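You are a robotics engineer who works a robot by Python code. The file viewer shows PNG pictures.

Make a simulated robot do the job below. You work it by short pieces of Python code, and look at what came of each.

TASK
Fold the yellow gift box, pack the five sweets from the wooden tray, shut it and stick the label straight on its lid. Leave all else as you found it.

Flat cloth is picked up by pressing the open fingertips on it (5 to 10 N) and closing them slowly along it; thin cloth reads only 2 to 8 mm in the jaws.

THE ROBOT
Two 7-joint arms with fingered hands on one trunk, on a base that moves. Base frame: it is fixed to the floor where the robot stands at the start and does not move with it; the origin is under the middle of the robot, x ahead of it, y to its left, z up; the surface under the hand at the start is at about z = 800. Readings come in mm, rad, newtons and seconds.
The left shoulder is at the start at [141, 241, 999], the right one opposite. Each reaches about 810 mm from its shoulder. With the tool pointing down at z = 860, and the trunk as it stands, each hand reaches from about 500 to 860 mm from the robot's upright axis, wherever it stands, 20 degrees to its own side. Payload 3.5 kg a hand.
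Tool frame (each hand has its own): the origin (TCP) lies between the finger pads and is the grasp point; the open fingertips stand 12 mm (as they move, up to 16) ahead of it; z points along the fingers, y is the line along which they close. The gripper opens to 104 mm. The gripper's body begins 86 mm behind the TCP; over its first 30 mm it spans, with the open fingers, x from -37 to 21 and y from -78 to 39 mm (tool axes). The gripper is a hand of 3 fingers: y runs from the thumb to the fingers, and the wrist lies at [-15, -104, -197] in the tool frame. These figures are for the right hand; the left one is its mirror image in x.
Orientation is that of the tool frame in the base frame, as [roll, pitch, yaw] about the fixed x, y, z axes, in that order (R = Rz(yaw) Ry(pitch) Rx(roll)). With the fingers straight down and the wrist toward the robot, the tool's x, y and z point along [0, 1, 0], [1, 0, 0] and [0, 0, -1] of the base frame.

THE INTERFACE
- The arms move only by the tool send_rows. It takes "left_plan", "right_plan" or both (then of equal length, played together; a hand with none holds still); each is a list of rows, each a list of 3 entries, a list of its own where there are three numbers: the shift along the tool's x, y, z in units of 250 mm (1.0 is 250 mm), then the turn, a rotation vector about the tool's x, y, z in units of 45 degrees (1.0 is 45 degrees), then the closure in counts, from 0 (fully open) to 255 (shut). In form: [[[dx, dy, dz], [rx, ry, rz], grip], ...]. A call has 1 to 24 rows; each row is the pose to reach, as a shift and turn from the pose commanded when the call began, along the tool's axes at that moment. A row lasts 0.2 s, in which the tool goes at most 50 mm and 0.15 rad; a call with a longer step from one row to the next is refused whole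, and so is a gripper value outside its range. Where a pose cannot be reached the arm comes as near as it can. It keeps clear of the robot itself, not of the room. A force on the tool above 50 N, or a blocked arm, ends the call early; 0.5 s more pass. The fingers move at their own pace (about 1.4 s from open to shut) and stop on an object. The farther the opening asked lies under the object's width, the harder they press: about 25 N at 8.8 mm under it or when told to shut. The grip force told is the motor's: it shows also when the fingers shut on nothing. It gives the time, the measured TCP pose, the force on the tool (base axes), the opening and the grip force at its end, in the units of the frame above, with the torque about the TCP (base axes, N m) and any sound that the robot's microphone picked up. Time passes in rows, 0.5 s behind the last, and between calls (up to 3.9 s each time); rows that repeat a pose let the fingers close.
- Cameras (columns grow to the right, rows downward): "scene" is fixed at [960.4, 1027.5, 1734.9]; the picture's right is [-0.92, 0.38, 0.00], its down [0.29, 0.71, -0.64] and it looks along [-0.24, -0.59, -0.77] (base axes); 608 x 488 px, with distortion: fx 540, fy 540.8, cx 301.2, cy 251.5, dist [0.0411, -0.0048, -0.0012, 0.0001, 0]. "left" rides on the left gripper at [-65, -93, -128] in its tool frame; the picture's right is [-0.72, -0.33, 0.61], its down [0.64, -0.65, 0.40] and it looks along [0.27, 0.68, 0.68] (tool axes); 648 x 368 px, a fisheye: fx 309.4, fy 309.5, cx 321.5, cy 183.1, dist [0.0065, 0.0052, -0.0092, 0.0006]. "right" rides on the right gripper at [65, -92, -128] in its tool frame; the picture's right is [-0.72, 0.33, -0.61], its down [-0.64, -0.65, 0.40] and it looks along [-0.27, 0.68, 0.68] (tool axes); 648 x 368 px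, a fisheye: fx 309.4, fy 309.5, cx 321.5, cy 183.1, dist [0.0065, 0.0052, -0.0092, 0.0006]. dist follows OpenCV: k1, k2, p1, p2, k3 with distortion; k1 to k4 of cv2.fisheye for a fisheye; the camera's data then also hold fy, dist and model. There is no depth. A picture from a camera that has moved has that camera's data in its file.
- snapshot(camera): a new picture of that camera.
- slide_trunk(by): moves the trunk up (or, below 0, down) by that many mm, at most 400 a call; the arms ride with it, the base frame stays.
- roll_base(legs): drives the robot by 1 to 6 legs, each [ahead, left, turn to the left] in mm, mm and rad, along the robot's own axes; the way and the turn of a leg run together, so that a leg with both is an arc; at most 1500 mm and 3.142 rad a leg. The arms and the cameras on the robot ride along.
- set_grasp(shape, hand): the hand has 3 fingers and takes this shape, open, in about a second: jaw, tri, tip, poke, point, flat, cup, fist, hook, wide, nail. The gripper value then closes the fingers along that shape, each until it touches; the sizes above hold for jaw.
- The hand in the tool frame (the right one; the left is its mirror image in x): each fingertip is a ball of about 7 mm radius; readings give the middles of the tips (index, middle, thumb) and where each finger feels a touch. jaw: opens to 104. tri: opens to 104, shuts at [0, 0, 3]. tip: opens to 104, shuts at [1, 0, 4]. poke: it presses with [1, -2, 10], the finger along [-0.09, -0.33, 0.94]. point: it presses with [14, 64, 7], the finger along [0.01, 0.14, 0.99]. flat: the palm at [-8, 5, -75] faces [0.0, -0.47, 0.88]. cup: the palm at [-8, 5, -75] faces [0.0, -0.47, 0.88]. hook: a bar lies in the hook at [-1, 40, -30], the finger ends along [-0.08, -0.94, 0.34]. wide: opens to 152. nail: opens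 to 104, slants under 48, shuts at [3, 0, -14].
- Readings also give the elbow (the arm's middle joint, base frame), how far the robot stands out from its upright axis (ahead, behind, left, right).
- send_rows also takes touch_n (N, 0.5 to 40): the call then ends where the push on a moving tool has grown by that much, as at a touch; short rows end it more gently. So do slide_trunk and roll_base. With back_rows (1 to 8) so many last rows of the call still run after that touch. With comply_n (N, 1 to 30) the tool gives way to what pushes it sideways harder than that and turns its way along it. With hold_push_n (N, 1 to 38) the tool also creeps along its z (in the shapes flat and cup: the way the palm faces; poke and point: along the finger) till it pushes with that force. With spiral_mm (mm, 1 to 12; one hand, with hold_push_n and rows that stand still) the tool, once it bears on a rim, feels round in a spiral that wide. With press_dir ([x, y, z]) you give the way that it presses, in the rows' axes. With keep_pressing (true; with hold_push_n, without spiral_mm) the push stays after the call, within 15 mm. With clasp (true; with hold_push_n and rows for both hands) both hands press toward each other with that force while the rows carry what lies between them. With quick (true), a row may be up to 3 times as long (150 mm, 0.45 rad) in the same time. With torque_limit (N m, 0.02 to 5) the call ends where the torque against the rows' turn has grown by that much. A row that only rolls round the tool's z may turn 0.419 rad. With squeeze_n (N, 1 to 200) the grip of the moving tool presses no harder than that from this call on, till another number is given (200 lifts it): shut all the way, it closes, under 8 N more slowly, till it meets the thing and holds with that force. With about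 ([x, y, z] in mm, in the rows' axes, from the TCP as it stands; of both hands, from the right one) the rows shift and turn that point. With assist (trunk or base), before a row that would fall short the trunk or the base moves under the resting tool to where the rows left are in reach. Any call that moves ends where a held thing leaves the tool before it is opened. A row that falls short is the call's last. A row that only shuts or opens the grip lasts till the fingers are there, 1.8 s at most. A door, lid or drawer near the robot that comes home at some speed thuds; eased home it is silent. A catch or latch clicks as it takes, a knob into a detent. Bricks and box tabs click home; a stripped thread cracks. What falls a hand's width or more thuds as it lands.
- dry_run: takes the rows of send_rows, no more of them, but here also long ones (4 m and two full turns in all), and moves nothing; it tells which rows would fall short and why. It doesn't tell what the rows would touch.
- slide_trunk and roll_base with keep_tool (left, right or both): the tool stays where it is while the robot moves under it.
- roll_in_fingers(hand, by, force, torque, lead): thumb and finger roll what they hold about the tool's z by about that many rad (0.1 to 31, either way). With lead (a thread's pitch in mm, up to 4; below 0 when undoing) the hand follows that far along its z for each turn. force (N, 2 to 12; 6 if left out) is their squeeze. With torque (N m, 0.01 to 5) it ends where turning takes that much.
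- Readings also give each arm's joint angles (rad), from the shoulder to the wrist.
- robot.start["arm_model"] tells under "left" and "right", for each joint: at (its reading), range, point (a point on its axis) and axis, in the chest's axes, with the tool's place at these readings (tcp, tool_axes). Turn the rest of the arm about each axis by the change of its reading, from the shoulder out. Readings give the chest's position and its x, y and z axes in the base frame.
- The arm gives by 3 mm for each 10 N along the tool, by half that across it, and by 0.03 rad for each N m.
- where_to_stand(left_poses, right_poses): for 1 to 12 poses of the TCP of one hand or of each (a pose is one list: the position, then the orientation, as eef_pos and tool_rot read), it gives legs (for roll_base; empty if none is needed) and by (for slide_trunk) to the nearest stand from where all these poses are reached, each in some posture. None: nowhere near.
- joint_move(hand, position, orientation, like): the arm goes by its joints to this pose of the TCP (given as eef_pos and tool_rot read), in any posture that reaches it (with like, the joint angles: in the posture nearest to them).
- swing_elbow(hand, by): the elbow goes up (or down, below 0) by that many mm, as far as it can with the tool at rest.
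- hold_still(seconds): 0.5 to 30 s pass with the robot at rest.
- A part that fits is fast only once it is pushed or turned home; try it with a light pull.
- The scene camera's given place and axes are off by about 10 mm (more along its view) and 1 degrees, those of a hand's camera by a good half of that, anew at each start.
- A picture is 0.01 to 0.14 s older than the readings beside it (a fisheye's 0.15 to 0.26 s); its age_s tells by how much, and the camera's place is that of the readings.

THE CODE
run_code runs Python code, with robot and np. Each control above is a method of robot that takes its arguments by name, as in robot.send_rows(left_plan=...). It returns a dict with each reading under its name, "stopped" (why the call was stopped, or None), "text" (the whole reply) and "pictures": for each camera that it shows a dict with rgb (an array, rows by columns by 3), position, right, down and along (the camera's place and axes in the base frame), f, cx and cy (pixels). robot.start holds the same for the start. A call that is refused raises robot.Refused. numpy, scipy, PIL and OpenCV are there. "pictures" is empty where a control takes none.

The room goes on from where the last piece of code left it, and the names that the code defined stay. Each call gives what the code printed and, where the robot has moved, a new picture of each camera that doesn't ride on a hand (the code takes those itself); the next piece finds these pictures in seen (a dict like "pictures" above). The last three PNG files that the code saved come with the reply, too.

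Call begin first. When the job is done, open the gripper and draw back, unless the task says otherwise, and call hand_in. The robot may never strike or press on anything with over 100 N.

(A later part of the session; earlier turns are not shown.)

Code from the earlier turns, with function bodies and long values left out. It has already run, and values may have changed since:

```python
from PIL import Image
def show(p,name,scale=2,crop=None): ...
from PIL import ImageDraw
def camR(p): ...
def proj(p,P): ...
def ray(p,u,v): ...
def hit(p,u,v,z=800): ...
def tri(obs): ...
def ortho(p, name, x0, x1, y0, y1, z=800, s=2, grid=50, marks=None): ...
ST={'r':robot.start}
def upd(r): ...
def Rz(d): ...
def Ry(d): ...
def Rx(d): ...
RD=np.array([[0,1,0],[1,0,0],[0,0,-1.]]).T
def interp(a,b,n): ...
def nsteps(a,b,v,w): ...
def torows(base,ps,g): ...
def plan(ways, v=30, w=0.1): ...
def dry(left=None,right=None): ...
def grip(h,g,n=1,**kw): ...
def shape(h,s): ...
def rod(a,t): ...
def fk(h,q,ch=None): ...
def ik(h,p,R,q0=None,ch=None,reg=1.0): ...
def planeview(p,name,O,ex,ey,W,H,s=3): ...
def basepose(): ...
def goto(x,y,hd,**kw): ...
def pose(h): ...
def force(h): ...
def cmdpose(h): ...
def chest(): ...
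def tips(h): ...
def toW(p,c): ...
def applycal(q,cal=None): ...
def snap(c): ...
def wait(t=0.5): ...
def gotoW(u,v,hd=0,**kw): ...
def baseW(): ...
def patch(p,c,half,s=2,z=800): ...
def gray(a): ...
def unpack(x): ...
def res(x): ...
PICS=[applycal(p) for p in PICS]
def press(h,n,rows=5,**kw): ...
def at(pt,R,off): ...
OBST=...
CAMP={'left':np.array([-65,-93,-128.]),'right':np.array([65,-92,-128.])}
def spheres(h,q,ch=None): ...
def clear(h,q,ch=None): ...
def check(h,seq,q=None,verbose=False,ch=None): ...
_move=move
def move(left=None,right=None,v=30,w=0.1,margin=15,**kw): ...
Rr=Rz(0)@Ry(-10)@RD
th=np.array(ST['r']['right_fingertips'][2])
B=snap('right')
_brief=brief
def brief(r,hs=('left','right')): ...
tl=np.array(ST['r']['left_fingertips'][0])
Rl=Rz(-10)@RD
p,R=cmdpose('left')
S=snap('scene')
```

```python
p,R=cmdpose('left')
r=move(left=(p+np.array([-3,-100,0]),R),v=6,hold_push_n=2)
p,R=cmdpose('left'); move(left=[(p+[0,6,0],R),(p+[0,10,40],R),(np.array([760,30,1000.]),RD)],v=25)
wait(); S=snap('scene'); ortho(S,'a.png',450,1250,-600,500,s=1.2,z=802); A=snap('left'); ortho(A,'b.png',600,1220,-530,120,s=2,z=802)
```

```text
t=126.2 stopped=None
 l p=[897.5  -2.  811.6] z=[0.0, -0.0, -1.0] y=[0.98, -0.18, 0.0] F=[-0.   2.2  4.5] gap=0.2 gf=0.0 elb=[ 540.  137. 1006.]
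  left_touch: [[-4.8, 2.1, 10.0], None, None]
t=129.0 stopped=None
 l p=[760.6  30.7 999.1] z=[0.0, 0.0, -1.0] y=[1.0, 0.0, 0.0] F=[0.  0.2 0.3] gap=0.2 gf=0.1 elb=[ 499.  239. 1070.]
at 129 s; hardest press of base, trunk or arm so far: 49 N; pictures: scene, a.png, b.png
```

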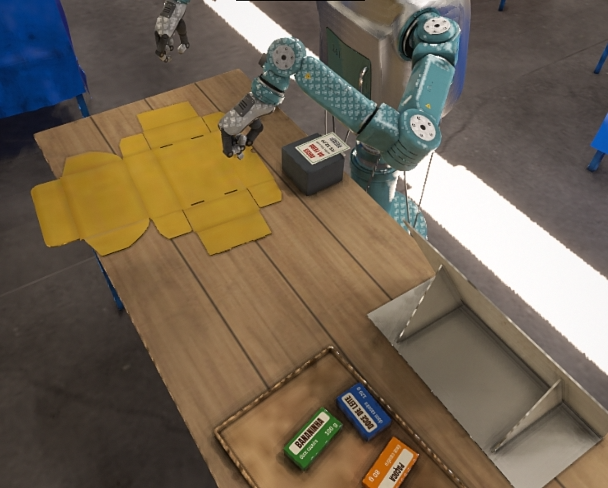

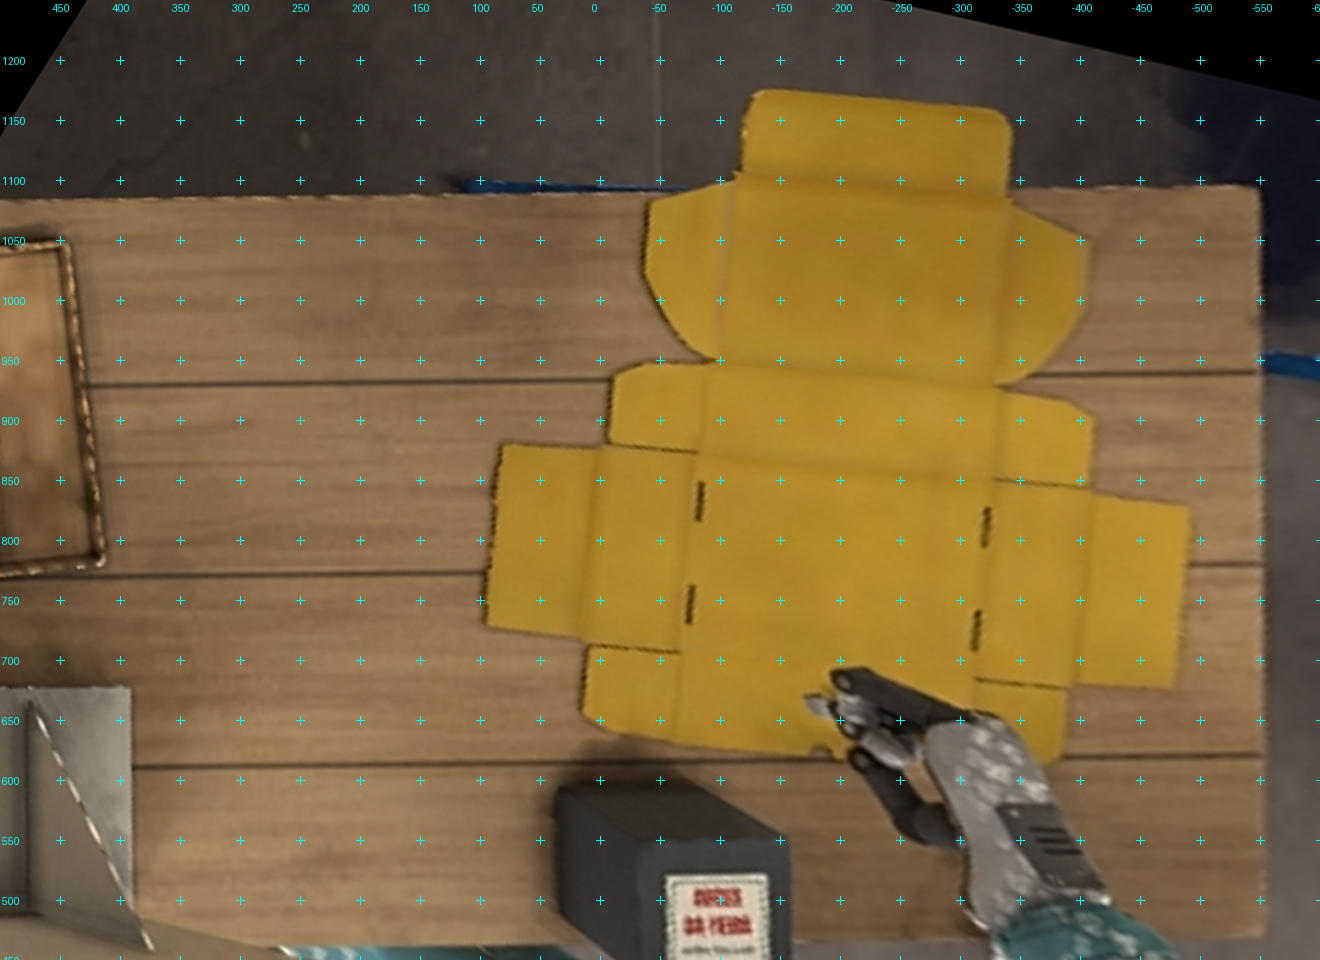

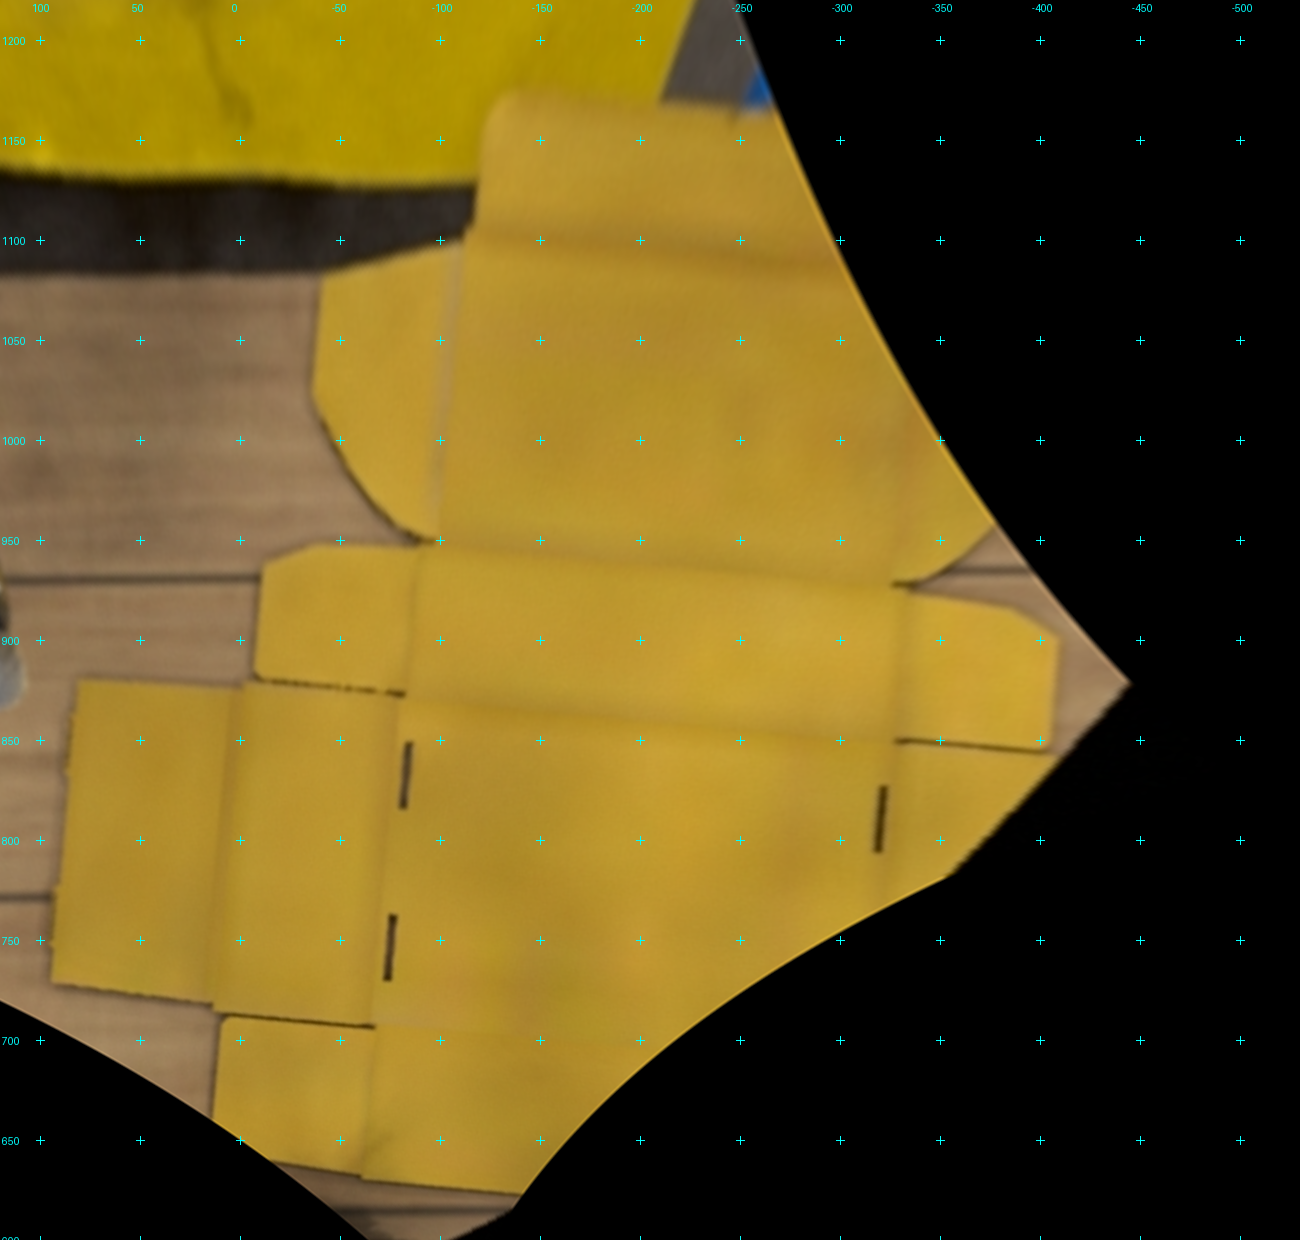

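```python
BX={'u':779.0,'v':-197.5,'yaw':-5.2}
ANG=dict(F=0,K=0,FL=0,FR=0,KL=0,KR=0,SL=0,SR=0,IL=0,IR=0,LID=0,DL=0,DR=0,T=0)
def Bp(a,b,z): return np.array([BX['u'],BX['v'],0])+Rz(BX['yaw'])@np.array([a,b,0.])+[0,0,z]
def BR(yaw=0,pitch=0,roll=0): return Rz(BX['yaw']+yaw)@Ry(-pitch)@Rx(roll)@RD
def toB(P): 
    return (np.asarray(P)-[BX['u'],BX['v'],0])@Rz(BX['yaw'])
def child(fr,o,d,ang):
    # fr=(O,X,Y,N); hinge at local o, panel extends along local d; returns frame with X=outward,Y=along hinge
    O,X,Y,N=fr; O2=O+o[0]*X+o[1]*Y; D=d[0]*X+d[1]*Y; t=np.radians(ang)
    X2=D*np.cos(t)+N*np.sin(t); N2=N*np.cos(t)-D*np.sin(t); return (O2,X2,np.cross(N2,X2),N2)
def panels(A=None,bx=None):
    A={**ANG,**(A or {})}; bx=bx or BX; R=Rz(bx['yaw']); fl=(np.array([bx['u'],bx['v'],801.]),R[:,0],R[:,1],R[:,2]); P={}
    P['floor']=(fl,[(-83,-124),(83,-124),(83,124),(-83,124)])
    for w,sg in(('F',-1),('K',1)):
        fr=child(fl,(83*sg,0),(sg,0),A[w]); P[w]=(fr,[(0,-122),(77,-122),(77,122),(0,122)])
        for s,sd in(('L',1),('R',-1)):
            k=sg*sd; e=child(fr,(0,122*k),(0,k),A[w+s]); P[w+s]=(e,[(0,-k*1.5),(78,-k*1.5),(78,-k*60),(56,-k*71),(0,-k*74)])
    lid=child(P['K'][0],(77,0),(1,0),A['LID']); P['LID']=(lid,[(0,-116.5),(161,-116.5),(161,116.5),(0,116.5)])
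    P['T']=(child(lid,(161,0),(1,0),A['T']),[(0,-111),(52,-111),(64,-106),(69,-94),(69,94),(64,106),(52,111),(0,111)])
    for s,k in(('L',1),('R',-1)):
        P['D'+s]=(child(lid,(0,116.5*k),(0,k),A['D'+s]),[(o,-k*t) for o,t in[(0,1),(14,5),(30,16),(46,37),(64,67),(66,77),(66,130),(0,156)]])
        o=child(fl,(0,124*k),(0,k),A['S'+s]); P['S'+s]=(o,[(0,-82),(79,-82),(79,82),(0,82)])
        sp=child(o,(79,0),(1,0),A['I'+s]/2); i=child(sp,(6,0),(1,0),A['I'+s]/2); P['I'+s]=(i,[(0,-79),(78,-76),(78,76),(0,79)])
    return P
def ppt(name,x,y,n=0,A=None):
    O,X,Y,N=panels(A)[name][0]; return O+x*X+y*Y+n*N
def overlay(p,name,A=None,crop=None,scale=3,only=None,extra=None):
    a=np.asarray(p['rgb']).astype(np.uint8); im=Image.fromarray(a); crop=crop or (0,0,im.width,im.height)
    im=im.crop(crop).resize((int((crop[2]-crop[0])*scale),int((crop[3]-crop[1])*scale)),Image.LANCZOS); d=ImageDraw.Draw(im)
    for k,((O,X,Y,N),poly) in panels(A).items():
        if only is not None and k not in only: continue
        pts=[O+x*X+y*Y for x,y in poly]; pts.append(pts[0])
        for a_,b_ in zip(pts[:-1],pts[1:]):
            uv=proj(p,np.linspace(a_,b_,8))
            if (uv<-5e3).any(): continue
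            uv=(uv+.5-crop[:2])*scale; d.line([tuple(x) for x in uv],fill=(0,80,255),width=1)
    for e in (extra if extra is not None else []):
        c=(proj(p,e)+.5-crop[:2])*scale; d.ellipse([c[0]-3,c[1]-3,c[0]+3,c[1]+3],outline=(255,0,0))
    if name: im.save(name)
    return im
overlay(S,'a.png',crop=(10,60,330,290),scale=4)
def hh(ql=None,qr=None):
    a=spheres('left',ql if ql is not None else ST['r']['left_joint angles']); b=spheres('right',qr if qr is not None else ST['r']['right_joint angles'])
    return min((np.linalg.norm(x[0]-y[0])-x[1]-y[1],x[2]+'/'+y[2]) for x in a for y in b)
Rl=BR(-35)
move(left=[at(Bp(55,75,900),Rl,tl),at(Bp(55,75,822),Rl,tl)])
r=move(left=at(Bp(55,75,798),Rl,tl),v=3,touch_n=3); r=press('left',8,6,keep_pressing=True); brief(r,['left'])
```

```text
t=132.1 stopped=None
 l p=[ 838.4 -128.9  826.2] z=[-0.01, -0.0, -1.0] y=[0.76, -0.65, -0.01] F=[ 0.5  1.  -0.3] gap=0.2 gf=0.0 elb=[ 543.  115. 1000.]
t=133.9 stopped=stopped in row 7 (left hand): the force on the tool changed by as much as was asked; the c
 l p=[ 841.3 -126.8  815.5] z=[0.0, -0.0, -1.0] y=[0.76, -0.65, 0.0] F=[ 0.3 -0.1  2.1] gap=0.2 gf=0.0 elb=[544. 113. 996.]
  left_touch: [[-5.1, 2.9, 10.3], None, None]
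t=135.7 stopped=None
 l p=[ 841.4 -127.   815.5] z=[0.01, -0.01, -1.0] y=[0.76, -0.65, 0.01] F=[ 0.2 -1.3  8.2] gap=0.2 gf=0.1 elb=[541. 116. 996.]
  left_mean force: [0.84, -1.05, 6.87]
  left_still pressing with: 8
  left_touch: [[-3.9, 3.9, 11.4], None, None]
at 136 s; hardest press of base, trunk or arm so far: 49 N; pictures: scene, a.png
```

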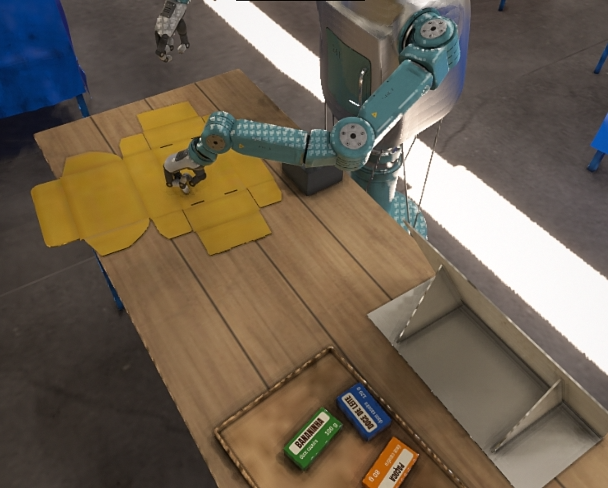

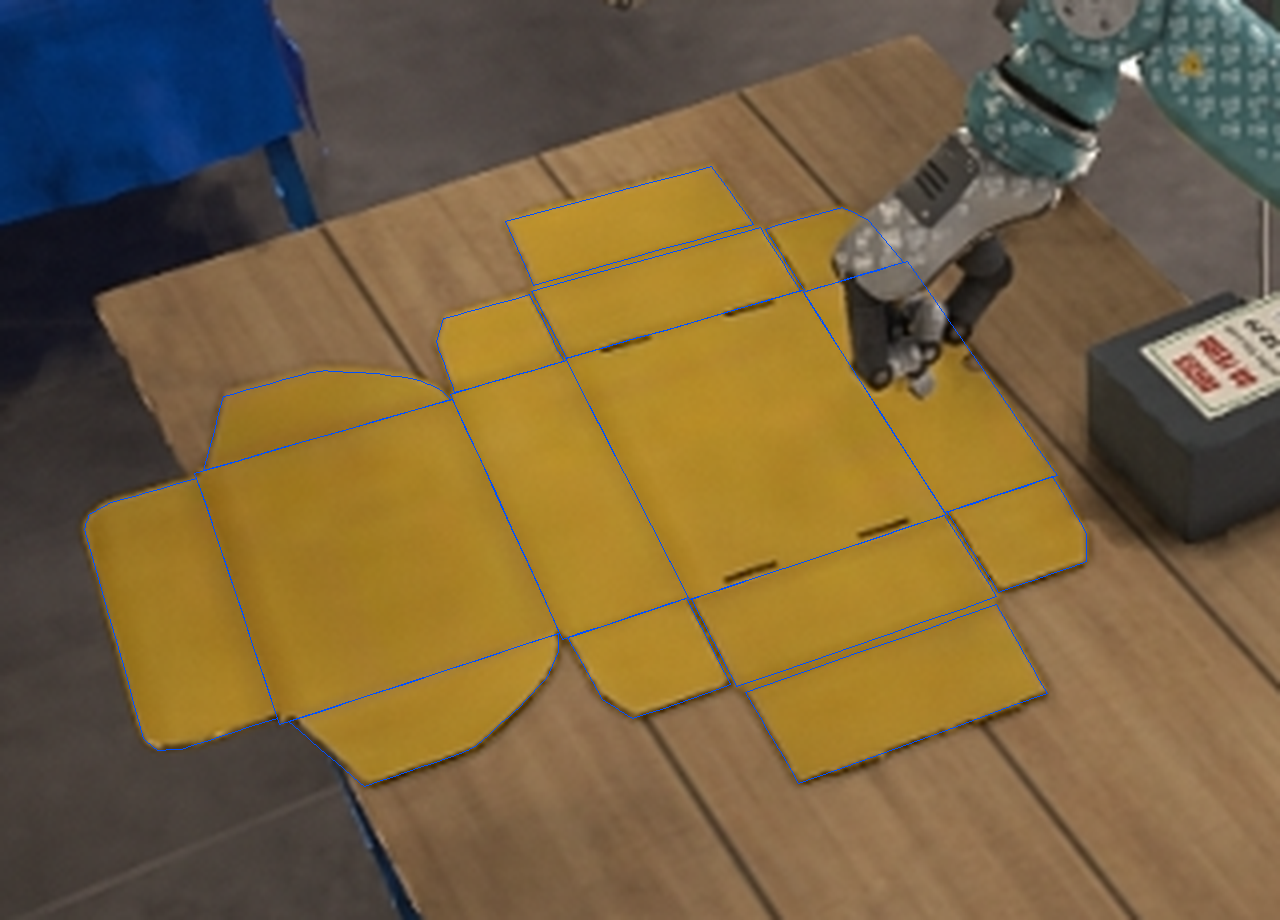

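```python
Rr=BR(5,5); th=np.array(ST['r']['right_fingertips'][2]); print(th)
move(right=[at(Bp(-178,-75,880),Rr,th),at(Bp(-178,-75,820),Rr,th)]); print(hh())
r=move(right=at(Bp(-178,-75,798),Rr,th),v=2,touch_n=2); print(toB(tips('right')))
r=press('right',2,4); brief(r,['right'])
for i in range(4):
    p,R=cmdpose('right'); r=move(right=(p+Rz(BX['yaw'])@[4.,0,0],R),v=2,hold_push_n=2); print(toB(tips('right')[2]))
    if force('right')[0]<-4: break
wait(); B=snap('right'); show(B,'right.png',2.5)
```

```text
[  2.3 -24.4 -14.9]
t=138.2 stopped=None
 r p=[ 619.2 -259.7  807. ] z=[0.09, -0.0, -1.0] y=[1.0, -0.0, 0.09] F=[-0.5 -1.   0.4] gap=31.8 gf=0.1 elb=[ 525. -553.  990.]
  left_still pressing with: 8
  left_touch: [[-7.0, -8.8, 6.3], None, None]
(np.float64(139.98069813691004), 'cam/palm')
t=140.2 stopped=stopped in row 8 (right hand): the force on the tool changed by as much as was asked; the 
 r p=[ 621.3 -257.6  795.3] z=[0.09, -0.0, -1.0] y=[1.0, -0.0, 0.09] F=[-1.3 -0.2  0.2] gap=31.8 gf=0.1 elb=[ 524. -553.  987.]
  left_still pressing with: 8
  left_touch: [[-7.0, -9.0, 7.1], None, None]
[[-130.7  -70.2  811.6]
 [-158.4  -83.6  842.2]
 [-177.3  -74.1  808.1]]
t=141.4 stopped=None
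 r p=[ 621.3 -257.2  795.7] z=[0.09, -0.0, -1.0] y=[1.0, -0.0, 0.09] F=[-0.5 -0.6  2.8] gap=30.2 gf=0.0 elb=[ 522. -554.  988.]
  left_still pressing with: 8
  left_touch: [[-6.8, -8.6, 7.0], None, None]
  right_mean force: [-0.48, 0.31, 1.97]
  right_touch: [[4.4, 18.9, -5.8], None, [-1.1, -25.0, -6.6]]
t=142.2 stopped=None
 r p=[ 625.1 -258.6  795.7] z=[0.09, -0.0, -1.0] y=[1.0, -0.0, 0.09] F=[-0.2 -0.1  1.2] gap=31.0 gf=0.1 elb=[ 522. -553.  982.]
  left_still pressing with: 8
  left_touch: [[-6.7, -8.4, 7.3], None, None]
  right_touch: [[5.4, 18.4, -5.7], None, [-1.5, -25.6, -7.8]]
[-173.   -75.6  808.5]
t=143.1 stopped=None
 r p=[ 627.8 -259.5  794.7] z=[0.09, 0.0, -1.0] y=[1.0, 0.0, 0.09] F=[-0.1 -0.9  1.9] gap=30.8 gf=0.1 elb=[ 523. -554.  983.]
  left_still pressing with: 8
  left_touch: [[-7.6, -8.5, 7.1], None, None]
  right_touch: [[5.3, 20.1, -6.0], None, [-1.6, -25.5, -6.7]]
[-170.5  -76.1  807.5]
t=144.0 stopped=None
 r p=[ 633.1 -259.5  795. ] z=[0.09, 0.0, -1.0] y=[1.0, 0.0, 0.09] F=[-1.9  0.1  1.5] gap=31.1 gf=0.0 elb=[ 522. -558.  986.]
  left_still pressing with: 8
  left_touch: [[-7.1, -7.6, 6.7], None, None]
  right_touch: [[3.6, 18.9, -6.2], None, [-2.0, -20.1, -7.3]]
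[-165.2  -75.7  807.8]
t=144.9 stopped=None
 r p=[ 635.6 -260.4  794.6] z=[0.09, -0.0, -1.0] y=[1.0, -0.0, 0.09] F=[-4.2 -0.9  2.9] gap=31.5 gf=0.1 elb=[ 524. -553.  988.]
  left_still pressing with: 8
  left_touch: [[-7.4, -8.4, 6.4], None, None]
  right_touch: [[4.4, 19.1, -5.6], None, [-1.5, -19.6, -7.5]]
[-161.7  -76.5  806.7]
at 145 s; hardest press of base, trunk or arm so far: 49 N; pictures: scene, right.png
```

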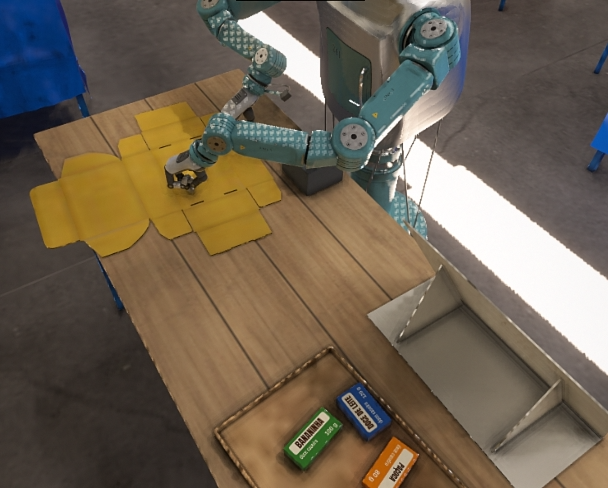

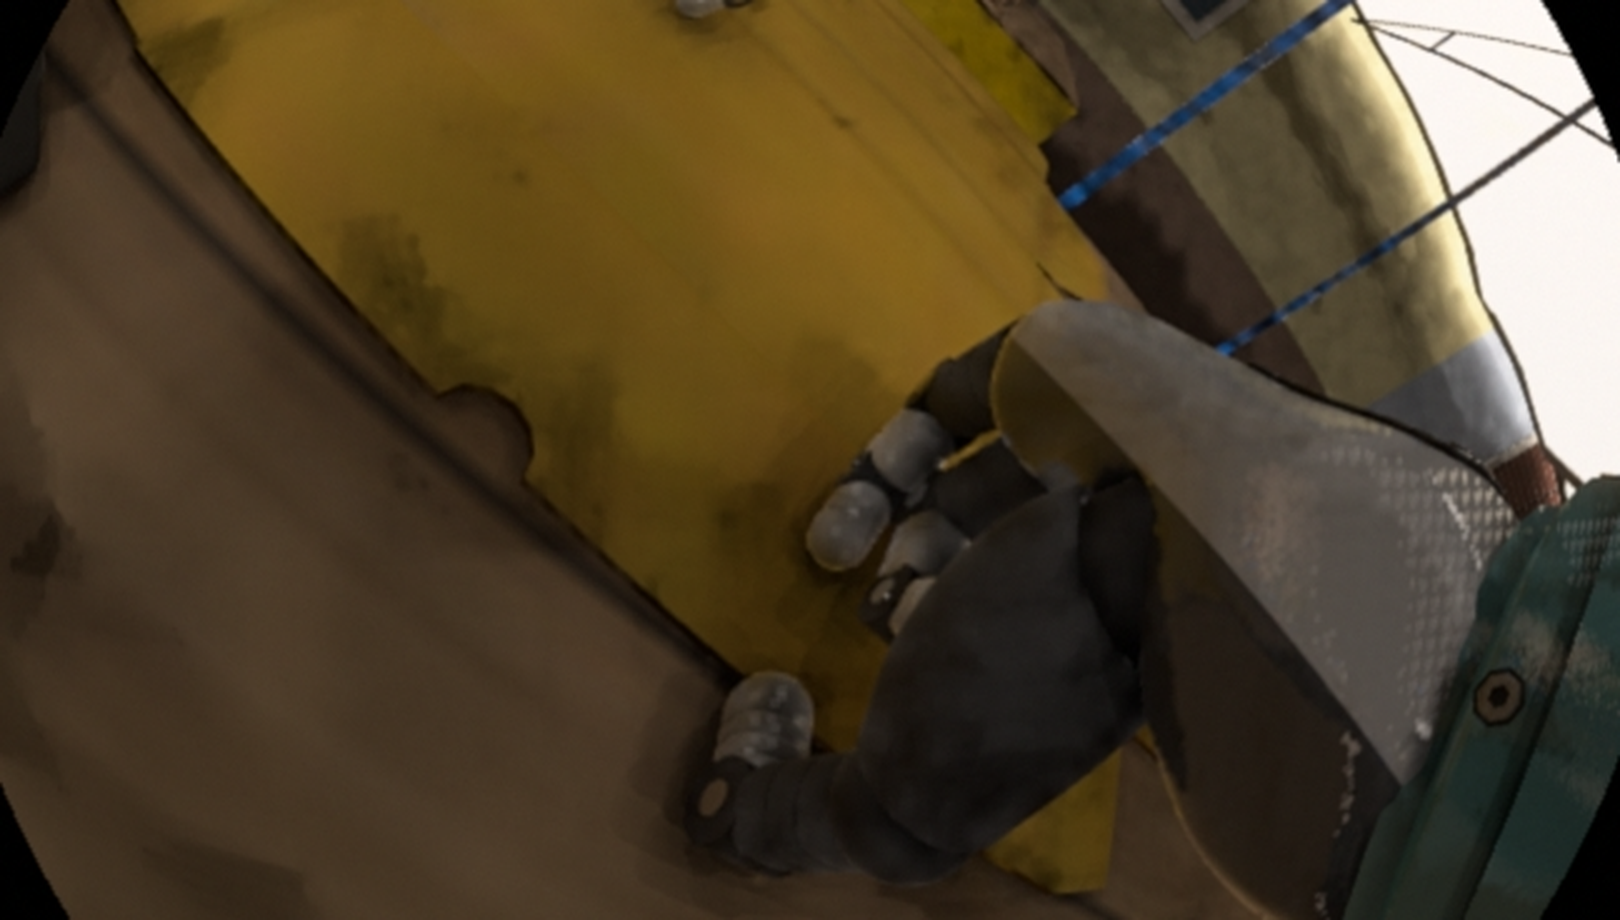

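```python
p,R=cmdpose('right')
def dB(a,b,z): return Rz(BX['yaw'])@np.array([a,b,z],float)
for d in [(0.3,0,4),(1,0,9),(2.2,0,15)]:
    r=move(right=(p+dB(*d),R),v=2); print(toB(tips('right')[2]))
wait(); B=snap('right'); show(B,'right.png',2.5); S=snap('scene'); overlay(S,'a.png',crop=(100,60,330,260),scale=5,only=['F','FL','FR'])
```

```text
t=146.5 stopped=None
 r p=[ 637.3 -260.1  798.4] z=[0.08, -0.0, -1.0] y=[1.0, -0.0, 0.08] F=[-2.9 -0.7 -0.7] gap=31.2 gf=0.0 elb=[ 522. -553.  989.]
  left_still pressing with: 8
  left_touch: [[-6.9, -8.1, 7.3], None, None]
  right_touch: [None, None, [-1.1, -17.9, -6.6]]
[-159.2  -75.   811.7]
t=147.5 stopped=None
 r p=[ 638.2 -260.9  803.2] z=[0.08, -0.0, -1.0] y=[1.0, -0.0, 0.08] F=[ 0.1 -0.6 -0.3] gap=31.1 gf=0.1 elb=[ 523. -555.  991.]
  left_still pressing with: 8
  left_touch: [[-6.6, -7.6, 6.6], None, None]
[-157.9  -76.1  817.2]
t=148.4 stopped=None
 r p=[ 639.  -259.4  807.2] z=[0.08, -0.0, -1.0] y=[1.0, -0.0, 0.08] F=[1.  0.2 0.3] gap=31.2 gf=0.1 elb=[ 528. -555.  992.]
  left_still pressing with: 8
  left_touch: [[-7.7, -7.2, 7.2], None, None]
[-158.   -74.   820.2]
at 149 s; hardest press of base, trunk or arm so far: 49 N; pictures: scene, right.png, a.png
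```

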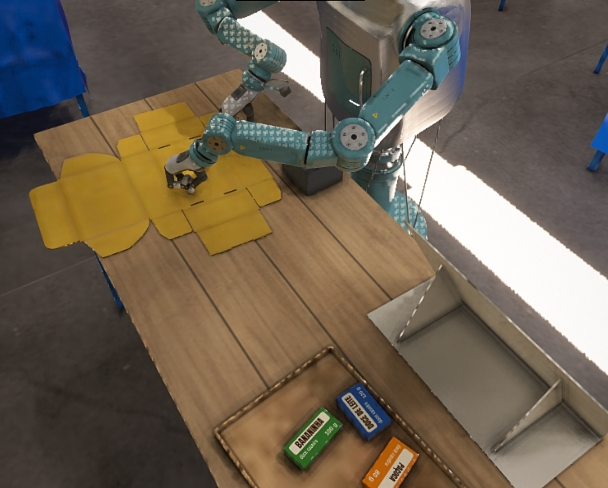

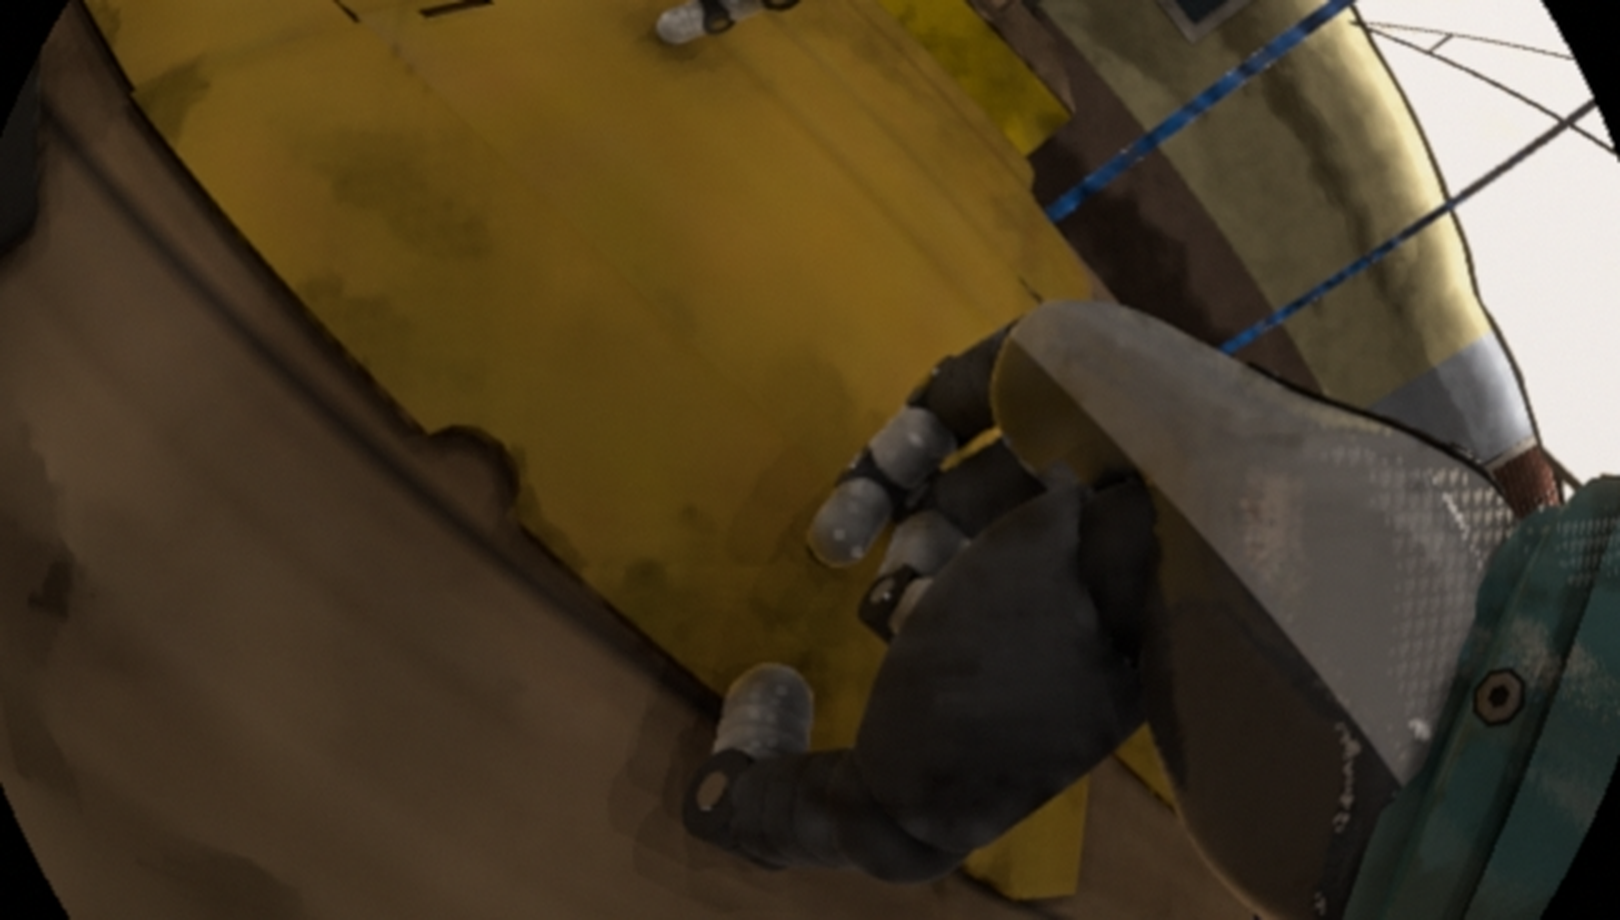

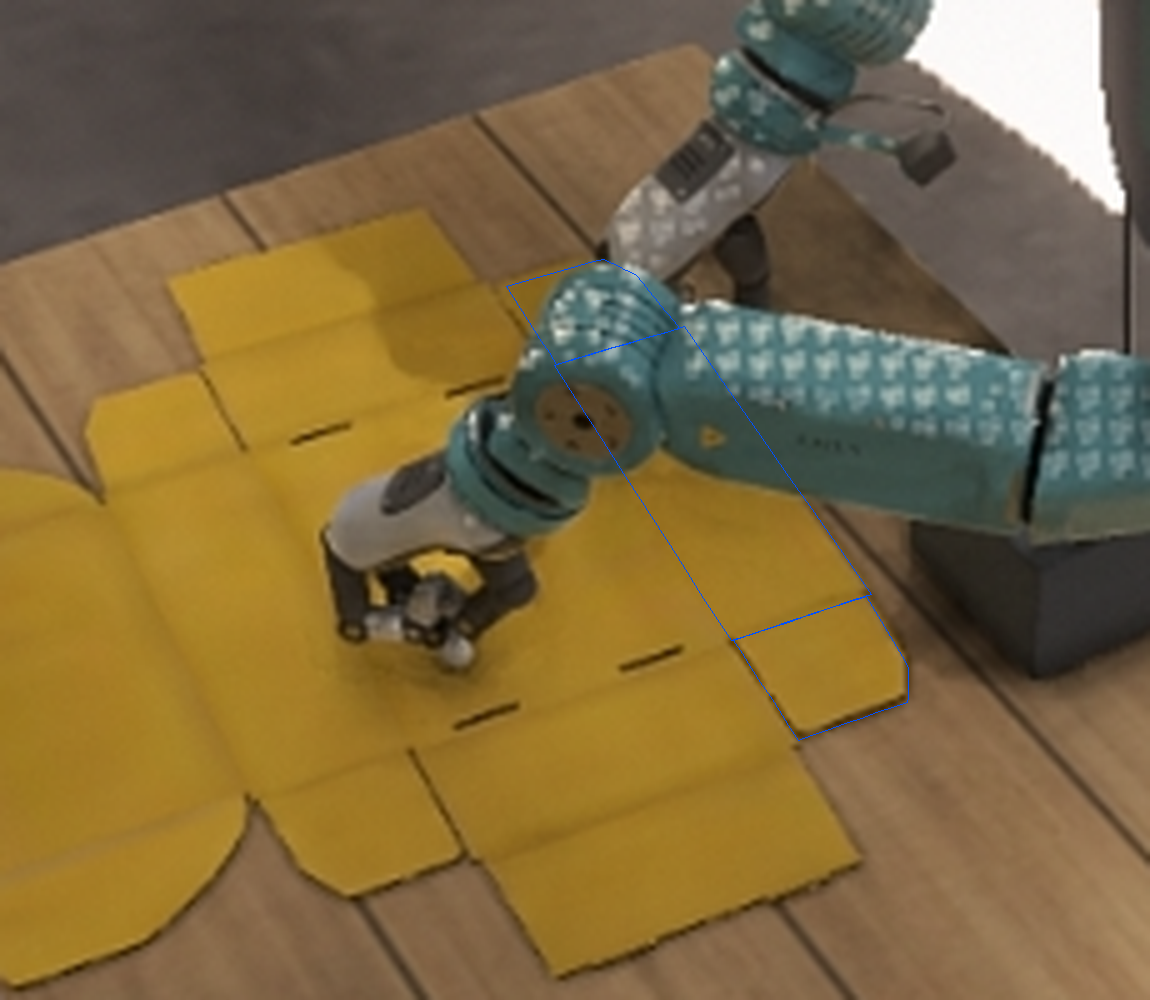

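```python
p,R=cmdpose('right'); move(right=(p+dB(-25,0,25),R),quiet=True)
p,R=cmdpose('left'); move(left=(p+dB(0,0,40),R),quiet=True)
shape('left','jaw'); grip('left',200); print(ST['r']['left_fingertips'])
Rl=BR(-45)
move(left=(Bp(55,75,830),Rl),quiet=True)
r=move(left=(Bp(55,75,800),Rl),v=3,touch_n=3,quiet=True); r=press('left',12,8,keep_pressing=True); brief(r,['left'])
for g,t in ((110,12),(125,12),(140,12)):
    grip('right',g); th=np.array(ST['r']['right_fingertips'][2]); Rr=BR(5,t)
    move(right=at(Bp(-185,-75,818),Rr,th),quiet=True)
    r=move(right=at(Bp(-185,-75,798),Rr,th),v=2,touch_n=2,quiet=True); r=press('right',2,4)
    p,R=pose('right'); tc=r.get('right_touch'); print(g,r['right_finger_gap'],r['right_fingertips'],tc, toB(tips('right'))[[0,2]].ravel())
    if tc and tc[2]: print('  nail rel',R@(np.array(tc[2])-r['right_fingertips'][2]))
    move(right=(p+[0,0,15],R),quiet=True)
```

```text
[[-6.0, 17.1, 3.9], [10.9, 17.3, 2.4], [0.2, -16.7, 2.3]]
t=158.3 stopped=None
 l p=[ 839.2 -127.5  815. ] z=[-0.0, 0.0, -1.0] y=[0.64, -0.77, -0.0] F=[-1.8  0.2 11.7] gap=22.2 gf=0.0 elb=[ 546.  107. 1000.]
  left_mean force: [-1.08, 0.58, 11.26]
  left_still pressing with: 12
  left_touch: [None, None, [-4.4, -23.4, 12.0]]
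110 59.0 [[-0.5, 37.4, -5.8], [-8.8, -3.6, -47.4], [0.7, -38.5, -6.5]] [None, None, [-3.2, -36.3, 2.9]] [-112.4  -68.9  823.6 -186.7  -74.3  808.8]
  nail rel [ 4.1 -3.9 -8.7]
125 53.8 [[-0.3, 33.2, -10.1], [-8.8, -3.6, -47.4], [0.3, -34.0, -11.2]] [None, None, [-3.7, -30.4, -2.4]] [-120.4  -70.3  821.3 -186.2  -75.   808.6]
  nail rel [ 5.3 -4.1 -7.9]
140 46.8 [[0.4, 29.5, -14.8], [-8.8, -3.6, -47.4], [1.4, -30.8, -13.9]] [None, None, [-3.0, -35.4, -6.7]] [-125.5  -71.3  820.9 -184.2  -75.6  807.7]
  nail rel [-3.  -4.4 -8. ]
at 176 s; hardest press of base, trunk or arm so far: 49 N; pictures: scene
```

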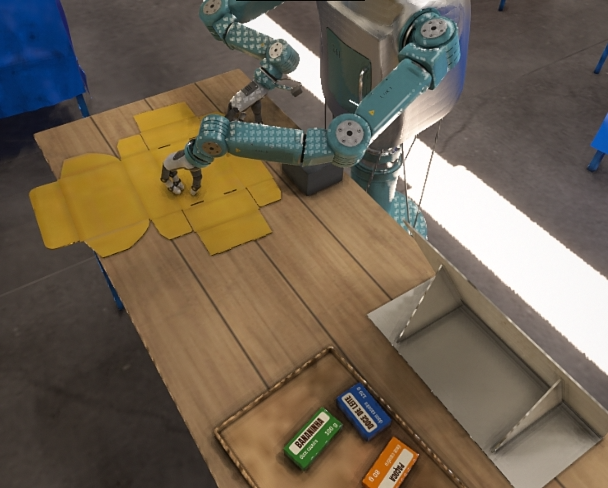

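```python
grip('right',115); th=np.array(ST['r']['right_fingertips'][2]); Rr=BR(5,12)
move(right=at(Bp(-175,-75,816),Rr,th),quiet=True)
r=move(right=at(Bp(-175,-75,798),Rr,th),v=2,touch_n=2,quiet=True); r=press('right',3,4)
def rep(h,i):
    r=ST['r']; p,R=pose(h); tc=r.get(h+'_touch'); s='tip %s F %s'%(toB(tips(h)[i]),force(h)@Rz(BX['yaw']))
    for k in range(3):
        if tc and tc[k]: s+=' touch%d %s'%(k,toB(p+R@np.array(tc[k])))
    print(s)
rep('right',2)
for i in range(7):
    p,R=cmdpose('right'); r=move(right=(p+dB(3,0,0),R),v=1.5,hold_push_n=3,quiet=True); rep('right',2)
    if force('right')[0]<-6: break
wait(); B=snap('right'); show(B,'right.png',2.5)
```

```text
tip [-175.6  -75.4  809.4] F [0.3 1.  1.6] touch2 [-171.9  -79.2  801.1]
tip [-172.3  -74.3  807.4] F [-1.7 -0.8  5.2] touch2 [-167.6  -79.   799.8]
tip [-167.8  -75.   808.1] F [-0.8 -0.4  1.7] touch2 [-163.9  -78.6  800. ]
tip [-165.4  -74.   808.5] F [-0.6 -0.3  3.6] touch2 [-161.9  -77.5  800.2]
tip [-162.3  -74.9  808.4] F [-0.6  0.5  3.7] touch2 [-158.6  -78.5  799.1]
tip [-159.9  -75.3  808.9] F [1.2 0.4 1.2] touch2 [-155.5  -78.9  799.9]
tip [-157.7  -75.9  809.1] F [-2.3 -0.8  1.5] touch2 [-154.1  -75.7  802.3]
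tip [-157.6  -75.5  809.4] F [-7.  -1.1  3.5] touch2 [-153.5  -76.   802.3]
at 187 s; hardest press of base, trunk or arm so far: 49 N; pictures: scene, right.png
```

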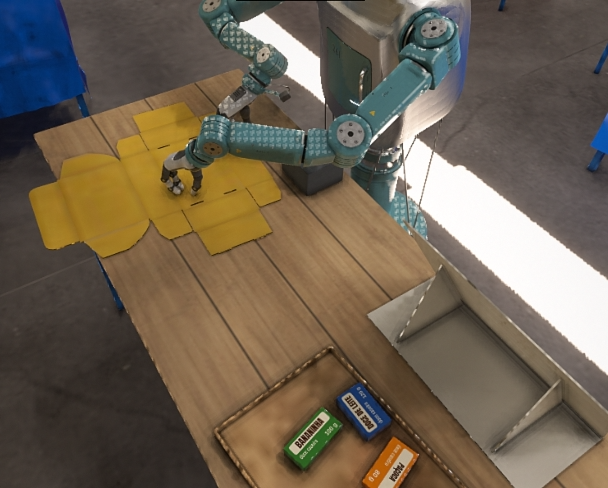

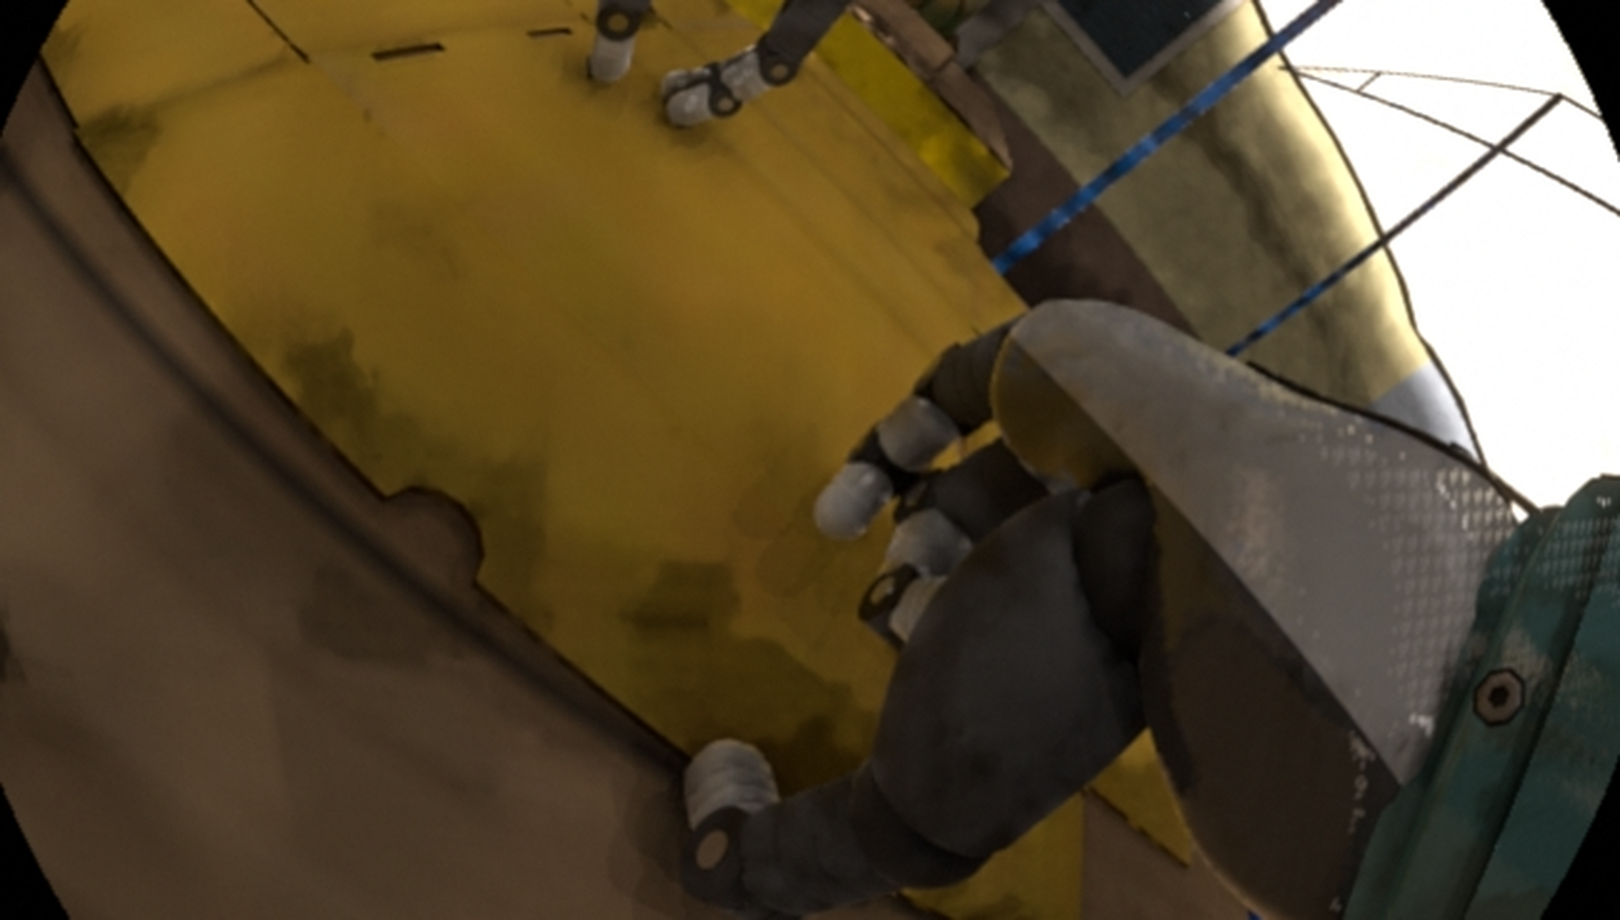

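```python
print([toB(hit(B,u/2.5,v/2.5,802)) for u,v in [(385,497),(478,583),(680,752),(200,285)]], toB(hit(B,408/2.5,51/2.5,802)))
p,R=cmdpose('right')
for d in [(0.3,0,4),(1,0,9),(2.2,0,15)]:
    r=move(right=(p+dB(*d),R),v=2,quiet=True); rep('right',2)
wait(); B=snap('right'); show(B,'right.png',2.5); S=snap('scene'); overlay(S,'a.png',crop=(100,60,330,260),scale=5,only=['F','FL','FR'])
```

```text
[array([-154.9,    6.9,  802. ]), array([-154.2,  -16.1,  802. ]), array([-153.6,  -65.7,  802. ]), array([-154.2,   64.5,  802. ])] [-40.3 119.2 802. ]
tip [-155.8  -76.2  810.3] F [-2.7 -0.5 -1.3] touch2 [-152.   -79.5  801.3]
tip [-153.2  -74.8  819. ] F [-1.  -0.1 -0.2]
tip [-152.6  -75.6  823. ] F [-0.1 -0.1 -0.2]
at 191 s; hardest press of base, trunk or arm so far: 49 N; pictures: scene, right.png, a.png
```

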